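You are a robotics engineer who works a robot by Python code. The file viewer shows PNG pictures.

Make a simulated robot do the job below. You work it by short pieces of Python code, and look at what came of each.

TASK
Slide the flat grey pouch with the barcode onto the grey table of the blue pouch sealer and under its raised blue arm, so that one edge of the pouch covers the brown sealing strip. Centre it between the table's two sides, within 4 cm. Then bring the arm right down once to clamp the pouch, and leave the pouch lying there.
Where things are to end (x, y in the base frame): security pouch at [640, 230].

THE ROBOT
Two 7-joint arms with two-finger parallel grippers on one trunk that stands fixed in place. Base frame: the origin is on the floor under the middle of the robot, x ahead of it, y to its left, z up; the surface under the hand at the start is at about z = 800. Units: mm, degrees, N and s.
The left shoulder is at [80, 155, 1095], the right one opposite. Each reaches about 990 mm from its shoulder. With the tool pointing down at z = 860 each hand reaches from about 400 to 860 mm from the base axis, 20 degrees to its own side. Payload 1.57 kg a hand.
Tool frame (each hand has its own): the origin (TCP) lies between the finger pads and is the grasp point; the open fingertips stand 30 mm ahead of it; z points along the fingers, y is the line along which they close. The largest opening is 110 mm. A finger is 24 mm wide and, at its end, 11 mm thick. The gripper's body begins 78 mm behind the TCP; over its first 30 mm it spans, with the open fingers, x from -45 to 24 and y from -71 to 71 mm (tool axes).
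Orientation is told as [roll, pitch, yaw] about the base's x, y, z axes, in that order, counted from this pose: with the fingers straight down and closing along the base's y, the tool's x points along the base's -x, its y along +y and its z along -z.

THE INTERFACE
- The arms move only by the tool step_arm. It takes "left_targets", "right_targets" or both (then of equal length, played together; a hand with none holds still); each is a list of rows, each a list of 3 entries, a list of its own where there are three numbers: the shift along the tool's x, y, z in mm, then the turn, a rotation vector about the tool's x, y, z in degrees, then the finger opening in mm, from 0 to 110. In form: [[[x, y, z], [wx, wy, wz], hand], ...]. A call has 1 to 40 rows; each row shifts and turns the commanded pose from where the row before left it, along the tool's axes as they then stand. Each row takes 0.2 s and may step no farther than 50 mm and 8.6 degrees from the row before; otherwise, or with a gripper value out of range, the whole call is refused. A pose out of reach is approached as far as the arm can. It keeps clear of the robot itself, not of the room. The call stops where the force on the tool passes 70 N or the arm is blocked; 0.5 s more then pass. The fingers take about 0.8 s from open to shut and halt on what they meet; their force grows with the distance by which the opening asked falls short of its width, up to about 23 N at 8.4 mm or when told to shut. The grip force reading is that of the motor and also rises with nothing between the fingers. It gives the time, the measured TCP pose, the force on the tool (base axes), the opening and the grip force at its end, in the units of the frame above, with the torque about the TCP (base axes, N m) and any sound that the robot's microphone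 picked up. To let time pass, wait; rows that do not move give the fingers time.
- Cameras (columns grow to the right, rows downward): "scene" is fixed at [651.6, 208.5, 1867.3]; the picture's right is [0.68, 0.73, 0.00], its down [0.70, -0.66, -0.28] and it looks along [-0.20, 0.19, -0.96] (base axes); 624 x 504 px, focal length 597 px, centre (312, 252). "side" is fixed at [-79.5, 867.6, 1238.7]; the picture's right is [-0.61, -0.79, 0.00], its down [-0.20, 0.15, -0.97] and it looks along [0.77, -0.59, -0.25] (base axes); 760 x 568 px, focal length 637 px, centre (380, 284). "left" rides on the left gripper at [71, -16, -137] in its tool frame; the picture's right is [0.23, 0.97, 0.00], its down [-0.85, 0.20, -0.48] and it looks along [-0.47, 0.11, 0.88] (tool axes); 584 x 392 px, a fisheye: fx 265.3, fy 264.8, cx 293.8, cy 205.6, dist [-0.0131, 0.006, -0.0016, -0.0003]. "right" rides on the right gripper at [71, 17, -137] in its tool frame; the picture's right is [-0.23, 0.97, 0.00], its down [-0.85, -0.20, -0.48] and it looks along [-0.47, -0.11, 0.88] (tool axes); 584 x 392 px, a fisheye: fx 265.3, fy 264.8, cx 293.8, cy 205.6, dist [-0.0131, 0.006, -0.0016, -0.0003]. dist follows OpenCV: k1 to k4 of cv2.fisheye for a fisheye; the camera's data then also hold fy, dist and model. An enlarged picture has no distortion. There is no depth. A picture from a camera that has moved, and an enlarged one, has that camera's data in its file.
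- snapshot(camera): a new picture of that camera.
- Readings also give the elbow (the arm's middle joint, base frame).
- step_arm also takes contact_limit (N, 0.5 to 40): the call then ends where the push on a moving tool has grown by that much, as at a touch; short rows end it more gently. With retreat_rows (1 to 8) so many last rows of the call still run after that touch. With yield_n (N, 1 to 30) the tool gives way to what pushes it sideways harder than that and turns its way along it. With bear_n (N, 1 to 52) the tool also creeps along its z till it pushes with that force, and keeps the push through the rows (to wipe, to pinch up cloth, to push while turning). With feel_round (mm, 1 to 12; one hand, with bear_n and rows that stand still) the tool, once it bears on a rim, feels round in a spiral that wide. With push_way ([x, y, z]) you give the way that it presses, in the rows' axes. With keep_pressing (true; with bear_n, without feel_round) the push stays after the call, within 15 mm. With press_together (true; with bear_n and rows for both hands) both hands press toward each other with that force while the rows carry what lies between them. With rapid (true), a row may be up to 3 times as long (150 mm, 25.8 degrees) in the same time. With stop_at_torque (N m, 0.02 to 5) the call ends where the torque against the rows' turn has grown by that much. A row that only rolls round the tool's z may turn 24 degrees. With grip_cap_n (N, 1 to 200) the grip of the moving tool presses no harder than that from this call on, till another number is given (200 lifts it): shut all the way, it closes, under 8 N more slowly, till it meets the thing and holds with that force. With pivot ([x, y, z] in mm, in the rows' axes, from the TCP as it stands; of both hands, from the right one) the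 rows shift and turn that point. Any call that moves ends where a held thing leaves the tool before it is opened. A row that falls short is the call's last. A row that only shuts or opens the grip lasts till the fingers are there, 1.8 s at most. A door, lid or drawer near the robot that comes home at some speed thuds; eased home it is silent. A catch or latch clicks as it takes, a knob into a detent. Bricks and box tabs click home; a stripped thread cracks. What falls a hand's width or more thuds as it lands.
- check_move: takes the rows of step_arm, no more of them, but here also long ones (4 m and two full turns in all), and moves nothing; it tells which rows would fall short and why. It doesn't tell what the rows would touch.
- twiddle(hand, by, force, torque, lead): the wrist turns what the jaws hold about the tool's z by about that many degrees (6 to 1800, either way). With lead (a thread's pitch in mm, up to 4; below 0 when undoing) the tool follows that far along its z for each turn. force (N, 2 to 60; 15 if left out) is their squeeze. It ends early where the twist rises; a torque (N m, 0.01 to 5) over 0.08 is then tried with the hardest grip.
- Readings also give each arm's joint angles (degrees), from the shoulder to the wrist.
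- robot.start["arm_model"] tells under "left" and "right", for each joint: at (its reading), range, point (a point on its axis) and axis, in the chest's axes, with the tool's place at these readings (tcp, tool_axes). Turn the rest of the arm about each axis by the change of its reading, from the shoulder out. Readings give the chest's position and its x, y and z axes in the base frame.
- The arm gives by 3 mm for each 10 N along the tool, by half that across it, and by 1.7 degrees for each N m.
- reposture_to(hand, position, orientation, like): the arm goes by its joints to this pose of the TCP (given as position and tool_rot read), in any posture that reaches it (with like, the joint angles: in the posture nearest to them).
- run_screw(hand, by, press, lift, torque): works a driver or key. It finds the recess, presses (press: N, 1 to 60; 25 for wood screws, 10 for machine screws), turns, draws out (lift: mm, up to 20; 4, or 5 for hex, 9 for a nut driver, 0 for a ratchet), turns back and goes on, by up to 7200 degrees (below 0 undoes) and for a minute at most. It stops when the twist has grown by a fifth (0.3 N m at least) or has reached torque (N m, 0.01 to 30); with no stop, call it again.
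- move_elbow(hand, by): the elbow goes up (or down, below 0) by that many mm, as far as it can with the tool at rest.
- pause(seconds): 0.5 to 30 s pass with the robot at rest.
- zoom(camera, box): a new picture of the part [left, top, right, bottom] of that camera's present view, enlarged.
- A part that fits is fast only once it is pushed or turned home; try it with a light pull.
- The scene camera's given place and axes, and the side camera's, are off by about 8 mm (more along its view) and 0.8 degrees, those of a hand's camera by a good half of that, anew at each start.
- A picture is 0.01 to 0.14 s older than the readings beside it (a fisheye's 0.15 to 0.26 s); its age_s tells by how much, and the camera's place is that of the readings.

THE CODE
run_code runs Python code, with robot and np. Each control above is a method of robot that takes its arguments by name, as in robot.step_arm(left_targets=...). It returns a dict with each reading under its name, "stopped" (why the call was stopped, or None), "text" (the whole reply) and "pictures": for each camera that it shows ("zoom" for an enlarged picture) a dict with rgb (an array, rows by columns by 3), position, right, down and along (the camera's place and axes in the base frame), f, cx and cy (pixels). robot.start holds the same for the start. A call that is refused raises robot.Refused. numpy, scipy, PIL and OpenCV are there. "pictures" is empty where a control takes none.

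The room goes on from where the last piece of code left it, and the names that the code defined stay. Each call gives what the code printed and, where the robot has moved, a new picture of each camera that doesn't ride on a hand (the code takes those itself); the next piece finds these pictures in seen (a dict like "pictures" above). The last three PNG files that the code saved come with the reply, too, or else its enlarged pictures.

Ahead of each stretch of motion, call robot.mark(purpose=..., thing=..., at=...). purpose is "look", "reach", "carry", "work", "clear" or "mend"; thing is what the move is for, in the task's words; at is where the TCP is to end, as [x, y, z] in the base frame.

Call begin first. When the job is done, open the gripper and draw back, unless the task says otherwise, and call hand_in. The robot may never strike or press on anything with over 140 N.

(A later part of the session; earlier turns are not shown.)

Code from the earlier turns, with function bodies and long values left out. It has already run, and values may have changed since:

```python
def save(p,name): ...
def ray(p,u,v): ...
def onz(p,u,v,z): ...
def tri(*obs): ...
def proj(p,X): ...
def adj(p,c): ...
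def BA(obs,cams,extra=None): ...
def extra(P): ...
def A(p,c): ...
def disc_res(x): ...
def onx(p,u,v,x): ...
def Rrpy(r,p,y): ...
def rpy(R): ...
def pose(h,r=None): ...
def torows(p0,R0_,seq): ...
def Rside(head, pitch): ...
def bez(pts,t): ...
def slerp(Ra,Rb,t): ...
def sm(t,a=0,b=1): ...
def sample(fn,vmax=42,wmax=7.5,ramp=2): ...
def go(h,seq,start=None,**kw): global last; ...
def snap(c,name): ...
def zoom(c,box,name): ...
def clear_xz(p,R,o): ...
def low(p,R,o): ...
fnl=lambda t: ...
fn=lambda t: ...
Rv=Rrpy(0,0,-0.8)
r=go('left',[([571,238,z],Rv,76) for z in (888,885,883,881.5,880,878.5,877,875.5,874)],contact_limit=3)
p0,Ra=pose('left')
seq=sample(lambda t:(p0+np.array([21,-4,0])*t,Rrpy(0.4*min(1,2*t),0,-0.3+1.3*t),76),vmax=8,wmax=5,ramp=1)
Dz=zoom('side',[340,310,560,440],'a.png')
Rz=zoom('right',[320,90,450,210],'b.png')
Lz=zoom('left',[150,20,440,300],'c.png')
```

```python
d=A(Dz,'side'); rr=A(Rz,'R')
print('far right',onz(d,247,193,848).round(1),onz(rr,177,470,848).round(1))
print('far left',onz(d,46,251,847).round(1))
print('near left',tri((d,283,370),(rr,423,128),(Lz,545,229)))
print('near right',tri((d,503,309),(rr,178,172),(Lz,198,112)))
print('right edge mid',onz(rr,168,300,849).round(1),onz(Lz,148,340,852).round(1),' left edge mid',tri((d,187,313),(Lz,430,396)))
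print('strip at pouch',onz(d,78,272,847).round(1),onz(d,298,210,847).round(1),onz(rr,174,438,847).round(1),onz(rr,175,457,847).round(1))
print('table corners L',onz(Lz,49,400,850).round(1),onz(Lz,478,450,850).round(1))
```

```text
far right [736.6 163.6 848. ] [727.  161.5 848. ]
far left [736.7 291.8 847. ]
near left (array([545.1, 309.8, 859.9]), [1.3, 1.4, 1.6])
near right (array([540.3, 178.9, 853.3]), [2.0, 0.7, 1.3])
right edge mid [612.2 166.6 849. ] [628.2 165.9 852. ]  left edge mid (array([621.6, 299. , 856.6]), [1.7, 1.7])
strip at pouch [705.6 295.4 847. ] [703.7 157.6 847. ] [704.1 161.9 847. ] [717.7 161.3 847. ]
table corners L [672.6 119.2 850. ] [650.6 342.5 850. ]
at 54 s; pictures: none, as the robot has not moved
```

```python
H=np.array([708,60,868.5])
def armpt(al,no,th):
    c,s_=np.cos(np.radians(th)),np.sin(np.radians(th)); return H+[0,al*c-no*s_,al*s_+no*c]
def tcp_at(th): return armpt(280,54.5,th)+[0,-10,30]
pts=np.array([armpt(al,no,32.4)+[dx,0,0] for al in range(0,335,5) for no in(-15,0,15) for dx in(-16,0,16)]+[armpt(al,no,32.4)+[dx,0,0] for al in range(205,315,5) for no in(30,45,55) for dx in(-9,0,9)])
def clr(p,R,o):
    q=(pts-p)@R; out=[]
    for lo,hi in[([-12,-o/2-16,-78],[12,o/2+16,30]),([-52,-71,-150],[45,71,-78]),([-50,-50,-290],[50,50,-150])]:
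        out.append(np.linalg.norm(np.maximum(0,np.maximum(np.array(lo)-q,q-np.array(hi))),axis=1).min())
    return round(float(min(out)),1)
p0,Ra=pose('left'); end=tcp_at(32.4)+[0,-3,18]; print(end)
fn=lambda t:(bez([p0,p0+[0,0,130],[615,240,1160],[706,253,1150],end],t),slerp(Ra,Rrpy(0,0,0),t),76*(1-sm(t,0.1,0.6)))
seq=sample(fn,vmax=36,wmax=7,ramp=3)
print([(s_[0].round(0).tolist(),round(s_[2]),clr(*s_)) for s_ in seq])
c=robot.check_move(left_targets=torows(p0,Ra,seq+[(tcp_at(t),Rrpy(0,0,0),0) for t in(32,20,10,-1)]))['text']; print(c)
if 'every row is in reach' in c and min(clr(*s_) for s_ in seq)>10:
    robot.mark(purpose='reach',thing='blue arm of the pouch sealer',at=tcp_at(32.4).round(0).tolist())
    go('left',seq)
    Lz=zoom('left',[150,20,440,300],'a.png'); Dz=zoom('side',[300,190,560,430],'b.png'); Rz=zoom('right',[320,90,500,250],'c.png')
```

```text
[ 708.          254.20925881 1112.54737453]
[([627.0, 229.0, 890.0], 76, 12.8), ([627.0, 229.0, 907.0], 76, 13.1), ([627.0, 230.0, 933.0], 76, 13.6), ([627.0, 231.0, 967.0], 72, 14.3), ([628.0, 232.0, 1001.0], 62, 19.4), ([631.0, 234.0, 1035.0], 47, 36.2), ([637.0, 237.0, 1069.0], 27, 47.0), ([648.0, 241.0, 1101.0], 7, 40.1), ([669.0, 246.0, 1128.0], 0, 34.9), ([693.0, 251.0, 1132.0], 0, 30.7), ([706.0, 254.0, 1121.0], 0, 20.3), ([708.0, 254.0, 1113.0], 0, 13.3)]
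every row is in reach
12 rows; stopped: None
{'time_s': 57.0, 'left_position': [707.2, 252.7, 1110.8], 'left_tool_rot': [0.2, 0.0, 0.1], 'left_force': [-0.2, -0.4, -1.0], 'left_torque': [-0.02, 0.03, -0.02], 'left_opening': 0.0, 'left_gripper_force': 18.5, 'left_joint angles': [-1.4, 39.2, -12.7, 58.8, -1.4, 81.1, -8.1], 'left_elbow': [357.6, 197.7, 1372.0], "left joints allow a turn about the tool's z of": [180.0, -190.0]}
at 57 s; pictures: scene, side, a.png, b.png, c.png
```

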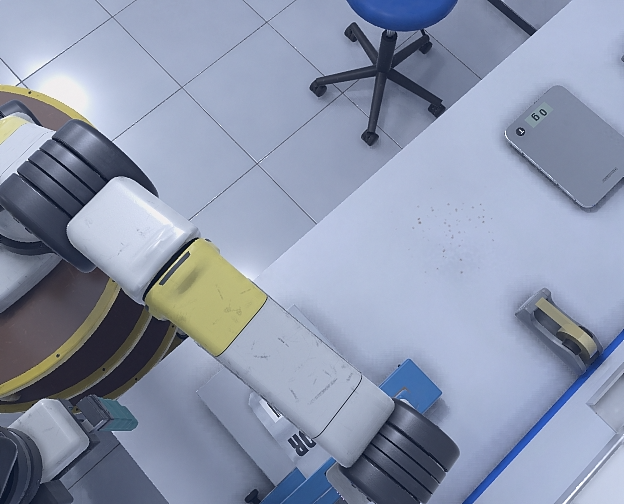

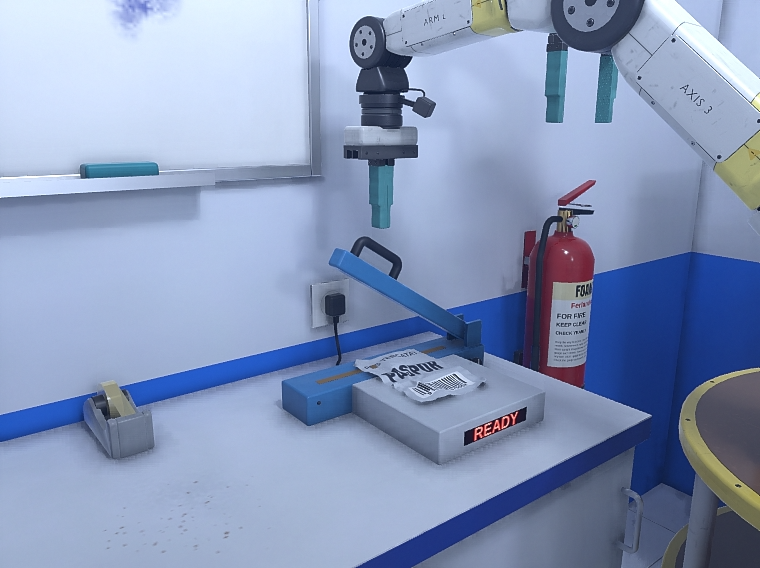

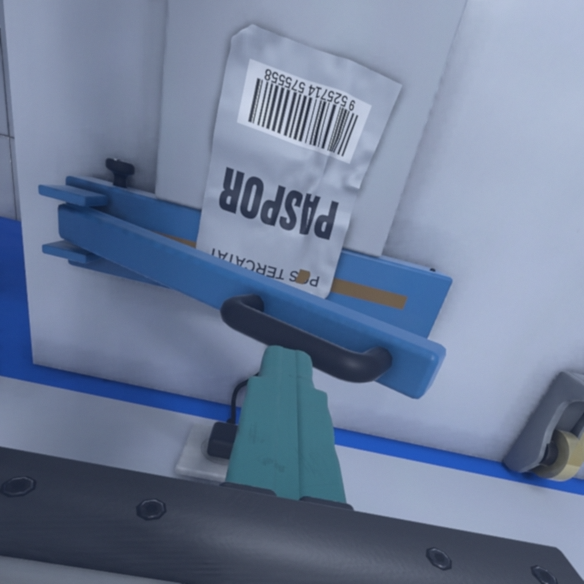

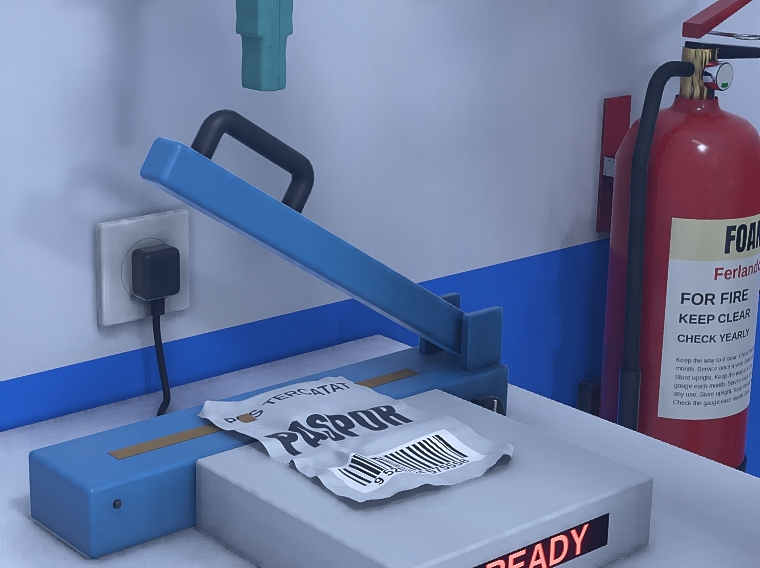

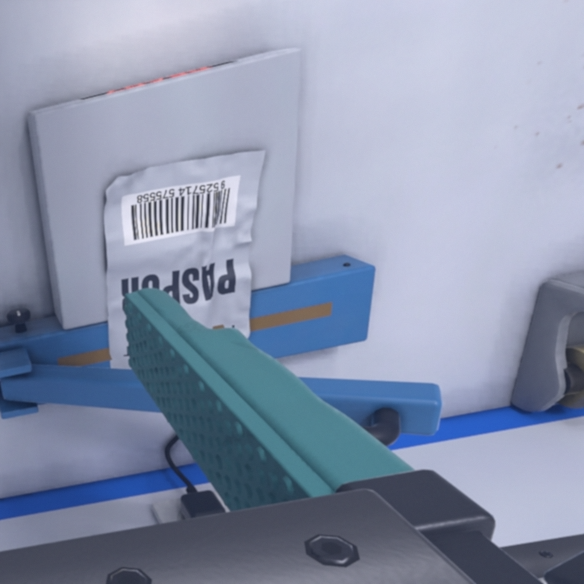

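```python
d=A(Dz,'side'); p,R=pose('left')
print('handle c1',tri((d,222,121),(Lz,355,369)),' c2',tri((d,303,170),(Lz,234,313)))
print('arm near top',tri((d,181,144),(Lz,437,356)),'far top',tri((d,158,137),(Lz,418,399)))
print('finger corner seen',tri((d,260,91),(Lz,308,353)),tri((d,286,88),(Lz,267,346)),'true',(p+R@[12,10,30]).round(1),(p+R@[12,-10,30]).round(1))
print('cheek',tri((d,468,315),(Lz,95,200)),tri((d,502,307),(Lz,39,187)))
```

```text
handle c1 (array([ 708.7,  290.7, 1062.7]), [0.5, 0.5])  c2 (array([ 707.3,  221. , 1020.2]), [0.6, 0.6])
arm near top (array([ 694.1,  334. , 1055. ]), [0.6, 0.6]) far top (array([ 721. ,  333.7, 1055.5]), [0.9, 0.9])
finger corner seen (array([ 700.5,  263. , 1080.2]), [1.5, 1.5]) (array([ 700.3,  242.5, 1080.6]), [0.2, 0.2]) true [ 695.2  262.8 1080.8] [ 695.2  242.8 1080.8]
cheek (array([678. ,  85. , 895.4]), [0.6, 0.6]) (array([680.3,  42.3, 893.5]), [1.8, 1.8])
at 57 s; pictures: none, as the robot has not moved
```

```python
H=np.array([706.5,60,866.5]); Rv=Rrpy(0,0,0)
robot.mark(purpose='work',thing='blue arm of the pouch sealer',at=tcp_at(0).round(0).tolist())
seq=[(tcp_at(34.5)+[0,3,0],Rv,0)]+[(tcp_at(t),Rv,0) for t in (33,31.5,29.5,26.5,23,19.5,16,12.5,9.5,7,5,4)]
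r=go('left',seq); print(r['text'].split('chest axes')[-1])
Dz=zoom('side',[260,270,560,470],'a.png'); Lz=zoom('left',[150,20,440,300],'b.png')
```

```text
13 rows; stopped: None
{'time_s': 59.8, 'left_position': [708.1, 327.4, 971.8], 'left_tool_rot': [0.1, -0.1, 0.0], 'left_force': [0.3, -3.2, 1.8], 'left_torque': [-0.03, 0.02, 0.02], 'left_opening': 0.0, 'left_gripper_force': 18.1, 'left_joint angles': [6.9, 45.6, -12.1, 67.9, -0.3, 64.4, -15.1], 'left_elbow': [384.0, 239.1, 1330.8], "left joints allow a turn about the tool's z of": [180.0, -210.0]}
: [[1.0, 0.0, -0.0034], [0.0, 1.0, -0.0005], [0.0034, 0.0005, 1.0]]
at 60 s; pictures: scene, side, a.png, b.png
```

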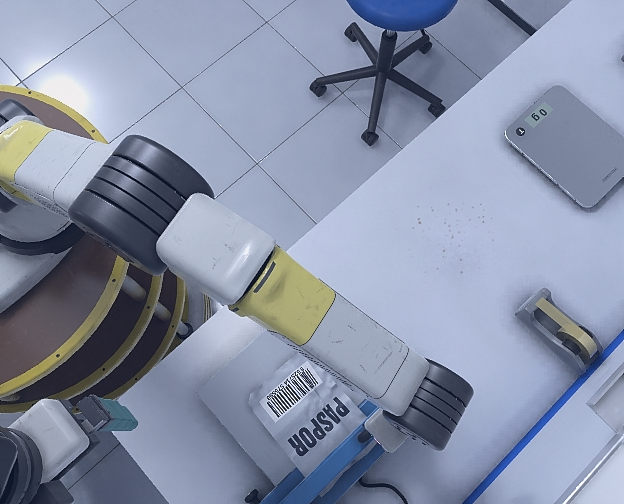

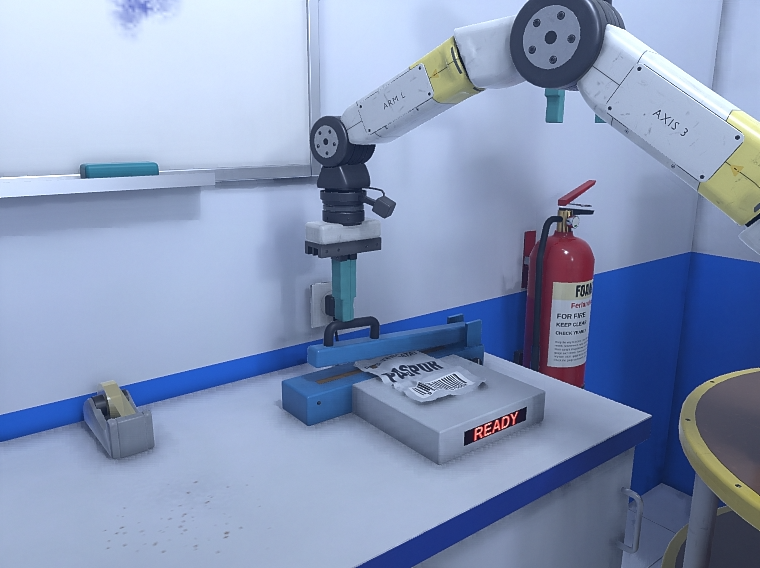

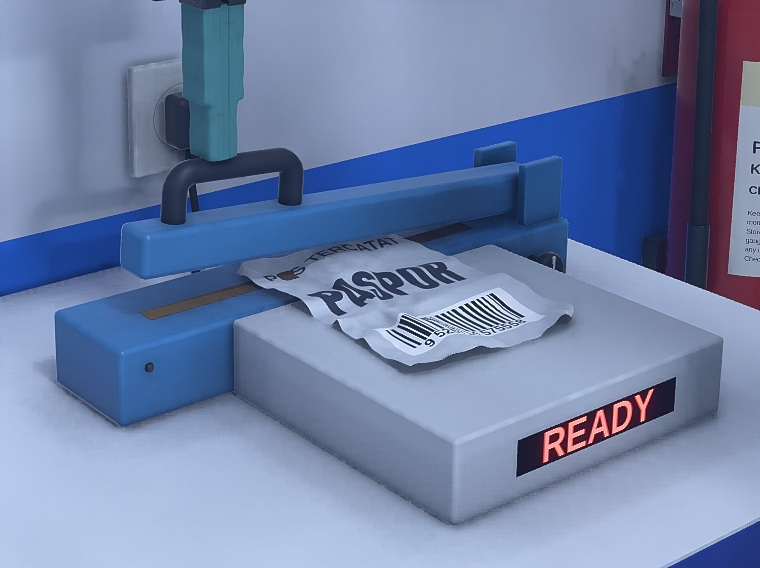

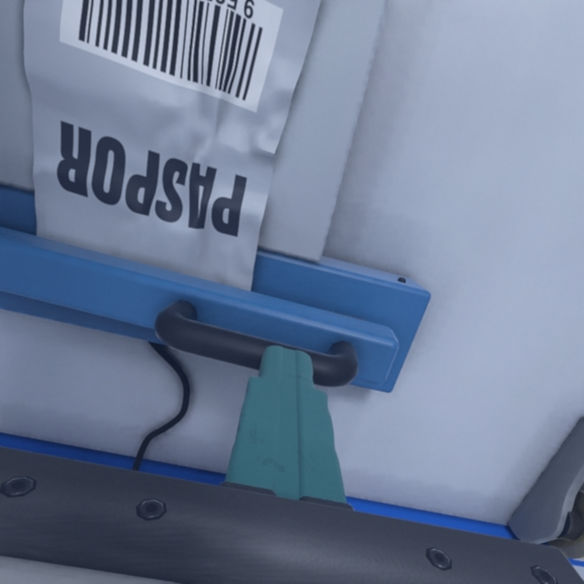

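```python
p0,Ra=pose('left')
seq=[(p0+[0,dy,dz],Ra,0) for dy,dz in[(0.5,-5),(1,-11),(1.4,-16),(1.6,-19.5),(1.6,-22),(1.6,-22),(1.6,-22)]]
r=go('left',seq); print(r['text'].split('chest axes')[-1])
Dz=zoom('side',[260,270,560,470],'a.png')
```

```text
7 rows; stopped: None
{'time_s': 61.3, 'left_position': [707.1, 331.0, 952.0], 'left_tool_rot': [0.5, -0.1, 0.0], 'left_force': [-0.1, 0.1, 7.2], 'left_mean force': [0.06, 1.76, 6.87], 'left_torque': [0.05, 0.01, -0.01], 'left_opening': 0.0, 'left_gripper_force': 18.2, 'left_joint angles': [7.4, 46.9, -12.1, 68.8, -0.5, 62.0, -15.1], 'left_elbow': [388.3, 242.2, 1323.6], "left joints allow a turn about the tool's z of": [180.0, -210.0]}
: [[1.0, 0.0001, -0.0031], [-0.0001, 1.0, -0.0006], [0.0031, 0.0006, 1.0]]
heard: thud
at 61 s; pictures: scene, side, a.png
```

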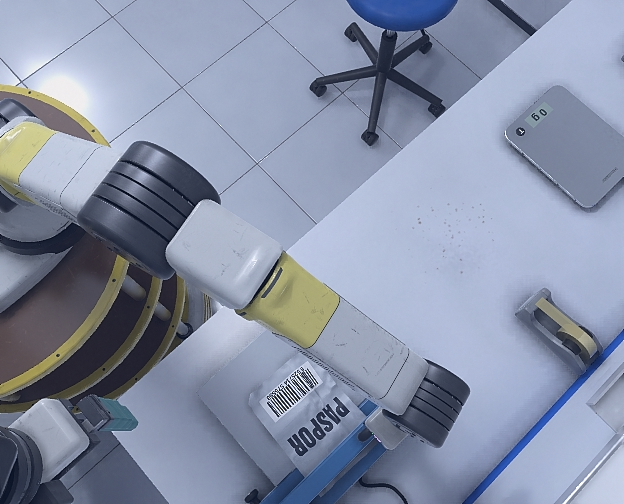

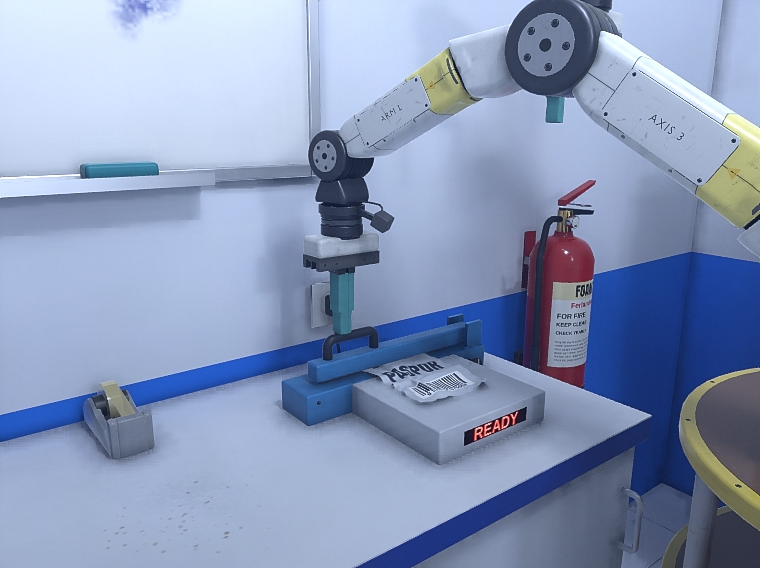

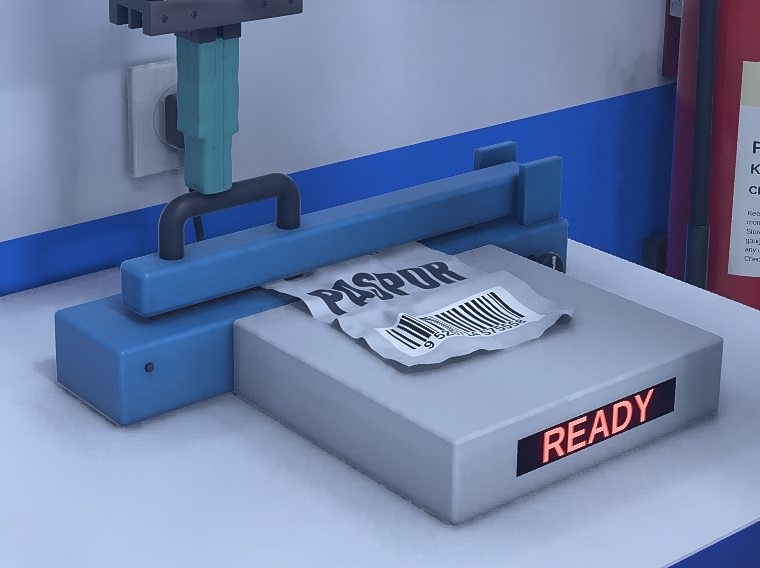

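```python
p0,Ra=pose('left')
seq=[(p0+[0,0,dz],Ra,0) for dz in(-2,-4,-4,-4,-4)]
r=go('left',seq); print(r['text'].split('chest axes')[-1])
Dz=zoom('side',[260,270,560,470],'a.png'); Dz2=zoom('side',[290,335,410,425],'b.png')
```

```text
5 rows; stopped: None
{'time_s': 62.4, 'left_position': [707.1, 331.0, 952.0], 'left_tool_rot': [0.5, -0.1, 0.0], 'left_force': [-0.6, 0.9, 15.2], 'left_mean force': [-1.28, 1.24, 15.49], 'left_torque': [0.05, 0.09, 0.02], 'left_opening': 0.0, 'left_gripper_force': 17.9, 'left_joint angles': [7.4, 47.1, -12.1, 68.6, -0.5, 62.1, -15.1], 'left_elbow': [387.9, 240.6, 1322.4], "left joints allow a turn about the tool's z of": [180.0, -210.0]}
: [[1.0, 0.0, -0.0026], [0.0, 1.0, -0.0004], [0.0026, 0.0004, 1.0]]
at 62 s; pictures: scene, side, a.png, b.png
```

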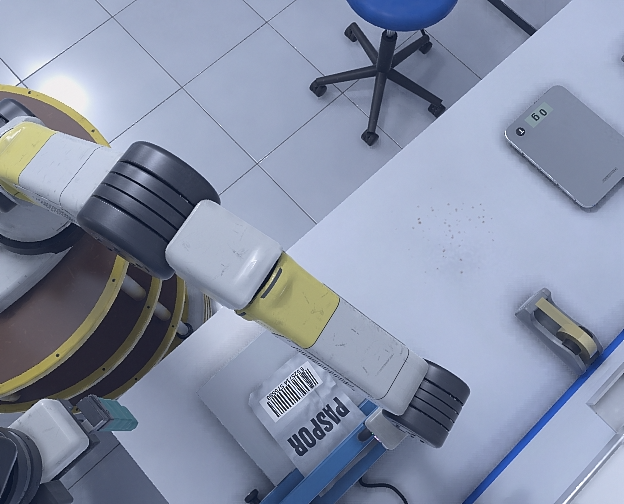

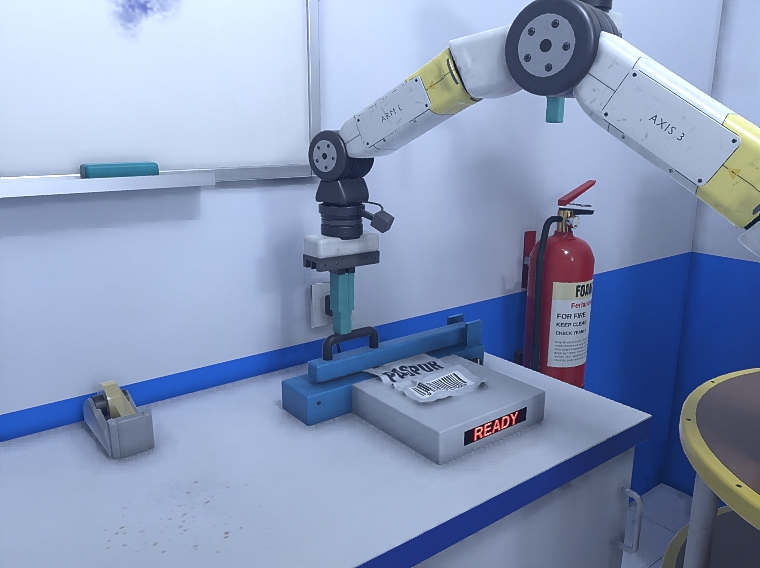

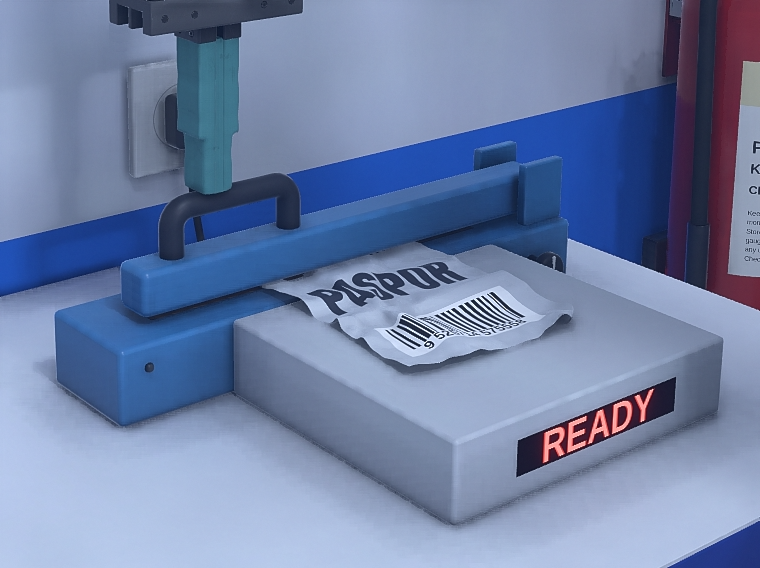

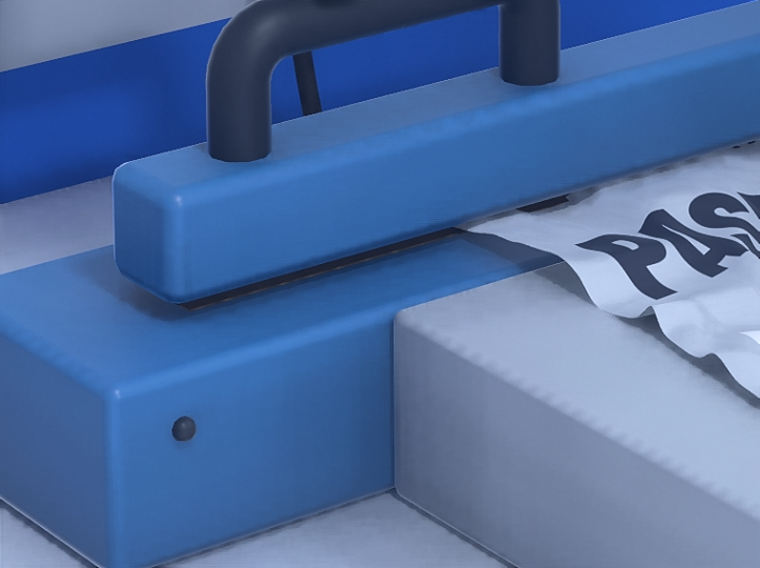

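```python
d=A(Dz,'side'); e1,e2=onx(d,143,279,695),onx(d,520,172,695); ang=np.degrees(np.arctan2(e1[2]-e2[2],e1[1]-e2[1])); print(e1.round(1),e2.round(1),ang)
print('underside',onx(A(Dz2,'side'),185,302,696).round(1))
if ang<1.0:
    p0,Ra=pose('left')
    robot.mark(purpose='clear',thing='blue arm of the pouch sealer',at=tcp_at(35).round(0).tolist())
    seq=[(p0+[0,0,2],Ra,0)]+[(tcp_at(t),Rv,0) for t in (1.5,3.5,6,8)]
    r=go('left',seq); print(r['text'].split('chest axes')[-1])
    Dz=zoom('side',[260,250,560,470],'a.png')
```

```text
[695.  390.  879.8] [695.   71.3 883.3] -0.6422572842215019
underside [696.  385.3 853.9]
5 rows; stopped: None
{'time_s': 63.9, 'left_position': [706.0, 322.5, 985.9], 'left_tool_rot': [0.2, -0.1, 0.1], 'left_force': [0.7, 4.2, 4.5], 'left_torque': [0.11, -0.04, 0.0], 'left_opening': 0.0, 'left_gripper_force': 18.0, 'left_joint angles': [6.3, 44.6, -12.0, 67.9, -0.6, 65.4, -14.3], 'left_elbow': [379.5, 237.4, 1340.3], "left joints allow a turn about the tool's z of": [180.0, -210.0]}
: [[1.0, 0.0, -0.0033], [0.0, 1.0, -0.0008], [0.0033, 0.0008, 1.0]]
at 64 s; pictures: scene, side, a.png
```

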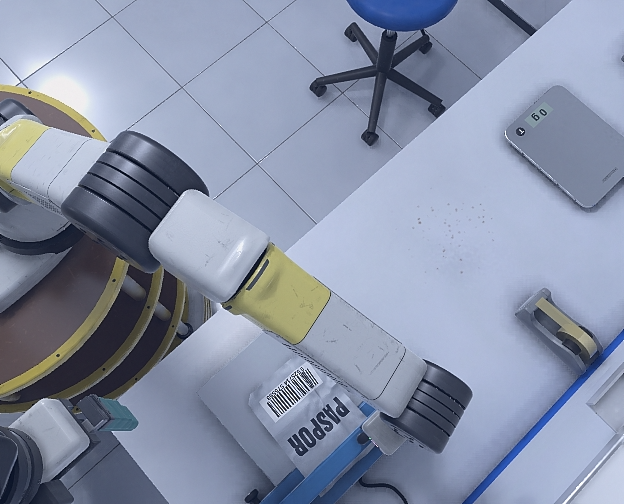

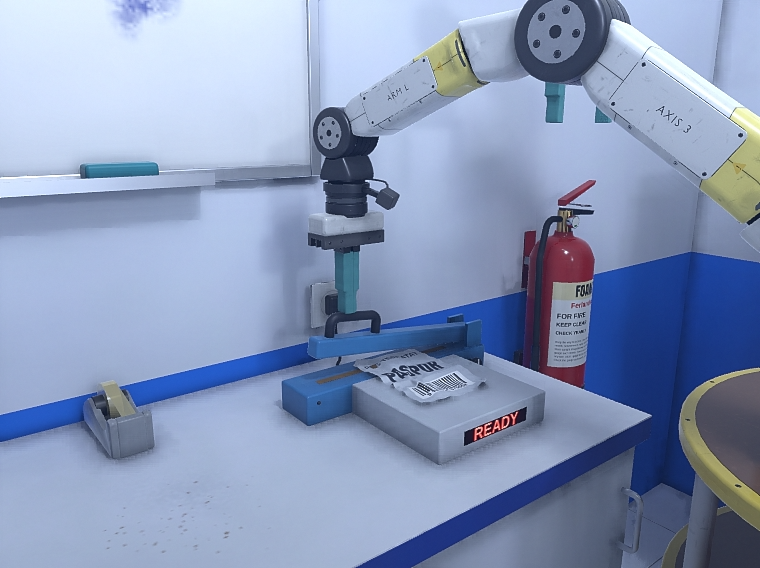

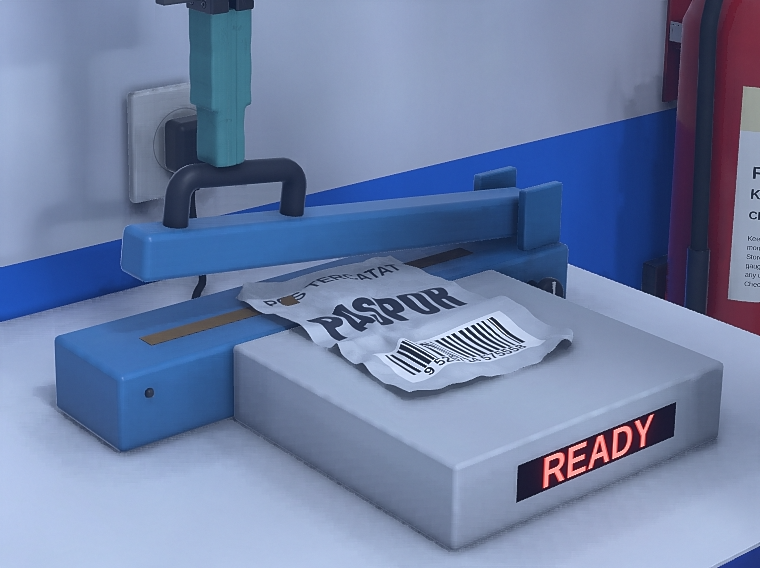

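```python
endp=np.array([590,370,1190.])
robot.mark(purpose='clear',thing='blue arm of the pouch sealer',at=endp.tolist())
seq=[(tcp_at(t)+[0,1.5,0],Rv,0) for t in (10,13,16.5,20,23.5,26.5,29,30.7,32,33.2,35)]
q0=seq[-1][0]
seq+=sample(lambda t:(bez([q0,q0+[0,-10,55],[660,300,1190],endp],t),Rv,110*sm(t,0.25,0.9)),vmax=36,ramp=1)
c=robot.check_move(left_targets=torows(*pose('left'),seq))['text']; print(c,[clr(*s_) for s_ in seq[10:]])
if 'every row is in reach' in c:
    r=go('left',seq); print(r['text'].split('chest axes')[-1])
    Dz=zoom('side',[260,220,570,480],'a.png'); Sz=zoom('scene',[180,290,450,504],'b.png'); Rz=zoom('right',[320,60,490,230],'c.png')
```

```text
every row is in reach [6.9, 21.6, 40.1, 59.0, 78.1, 96.7, 115.5, 125.3]
18 rows; stopped: None
{'time_s': 68.0, 'left_position': [590.1, 365.0, 1186.4], 'left_tool_rot': [-0.5, -0.1, 0.0], 'left_force': [-0.5, 0.1, 0.3], 'left_torque': [-0.01, 0.02, -0.02], 'left_opening': 109.5, 'left_gripper_force': 0.1, 'left_joint angles': [7.9, 22.1, -13.8, 71.9, -3.0, 83.3, -20.4], 'left_elbow': [258.7, 242.8, 1434.6], "left joints allow a turn about the tool's z of": [160.0, -230.0]}
: [[1.0, -0.0001, -0.0031], [0.0001, 1.0, -0.0008], [0.0031, 0.0008, 1.0]]
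at 68 s; pictures: scene, side, a.png, b.png, c.png
```

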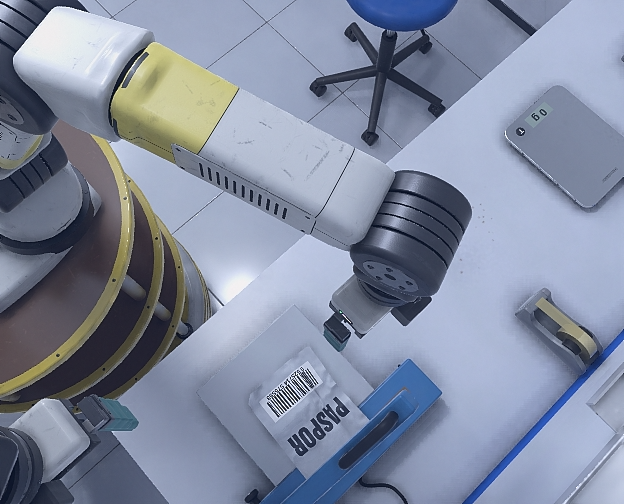

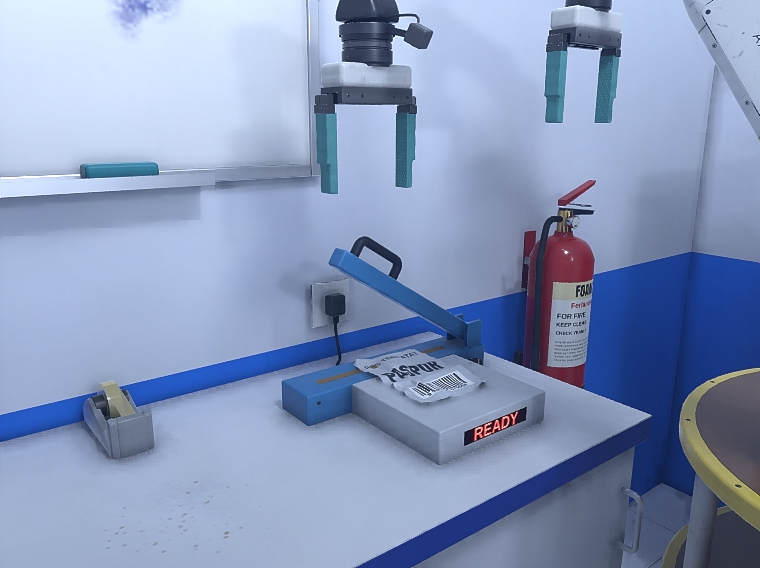

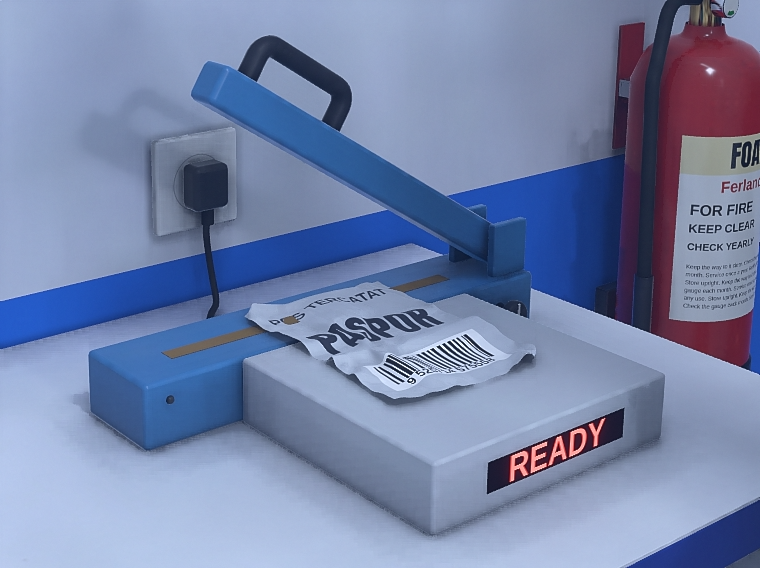

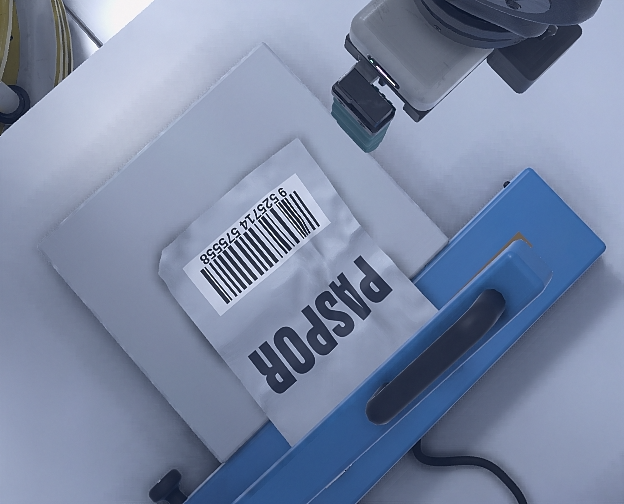

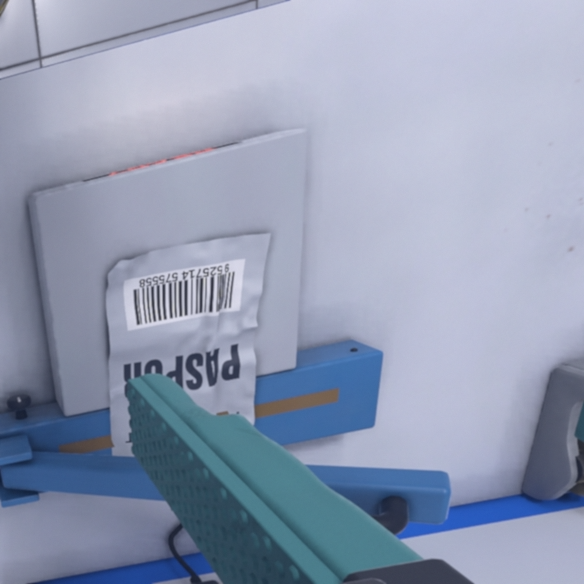

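```python
a=A(Sz,'scene'); d=A(Dz,'side')
cs=np.array([onz(a,299,137,856),onz(a,155,262,852),onz(d,373,280,848),onz(d,245,317,847)])
print(cs.round(1),'centre',cs.mean(0).round(1))
print('pouch sides at table back edge',onz(a,270,420,847).round(1),onz(a,412,279,848).round(1),'table',onz(a,221,463,846).round(1),onz(a,449,241,846).round(1))
```

```text
[[546.7 308.8 856. ]
 [541.2 173.3 852. ]
 [738.2 161.5 848. ]
 [738.  291.  847. ]] centre [641.  233.6 850.8]
pouch sides at table back edge [675.7 161.  847. ] [675.1 299.6 848. ] table [673.3 117.2 846. ] [674.4 337.9 846. ]
at 68 s; pictures: none, as the robot has not moved
```

Request:
hand_in()

```text
Handed in.
```

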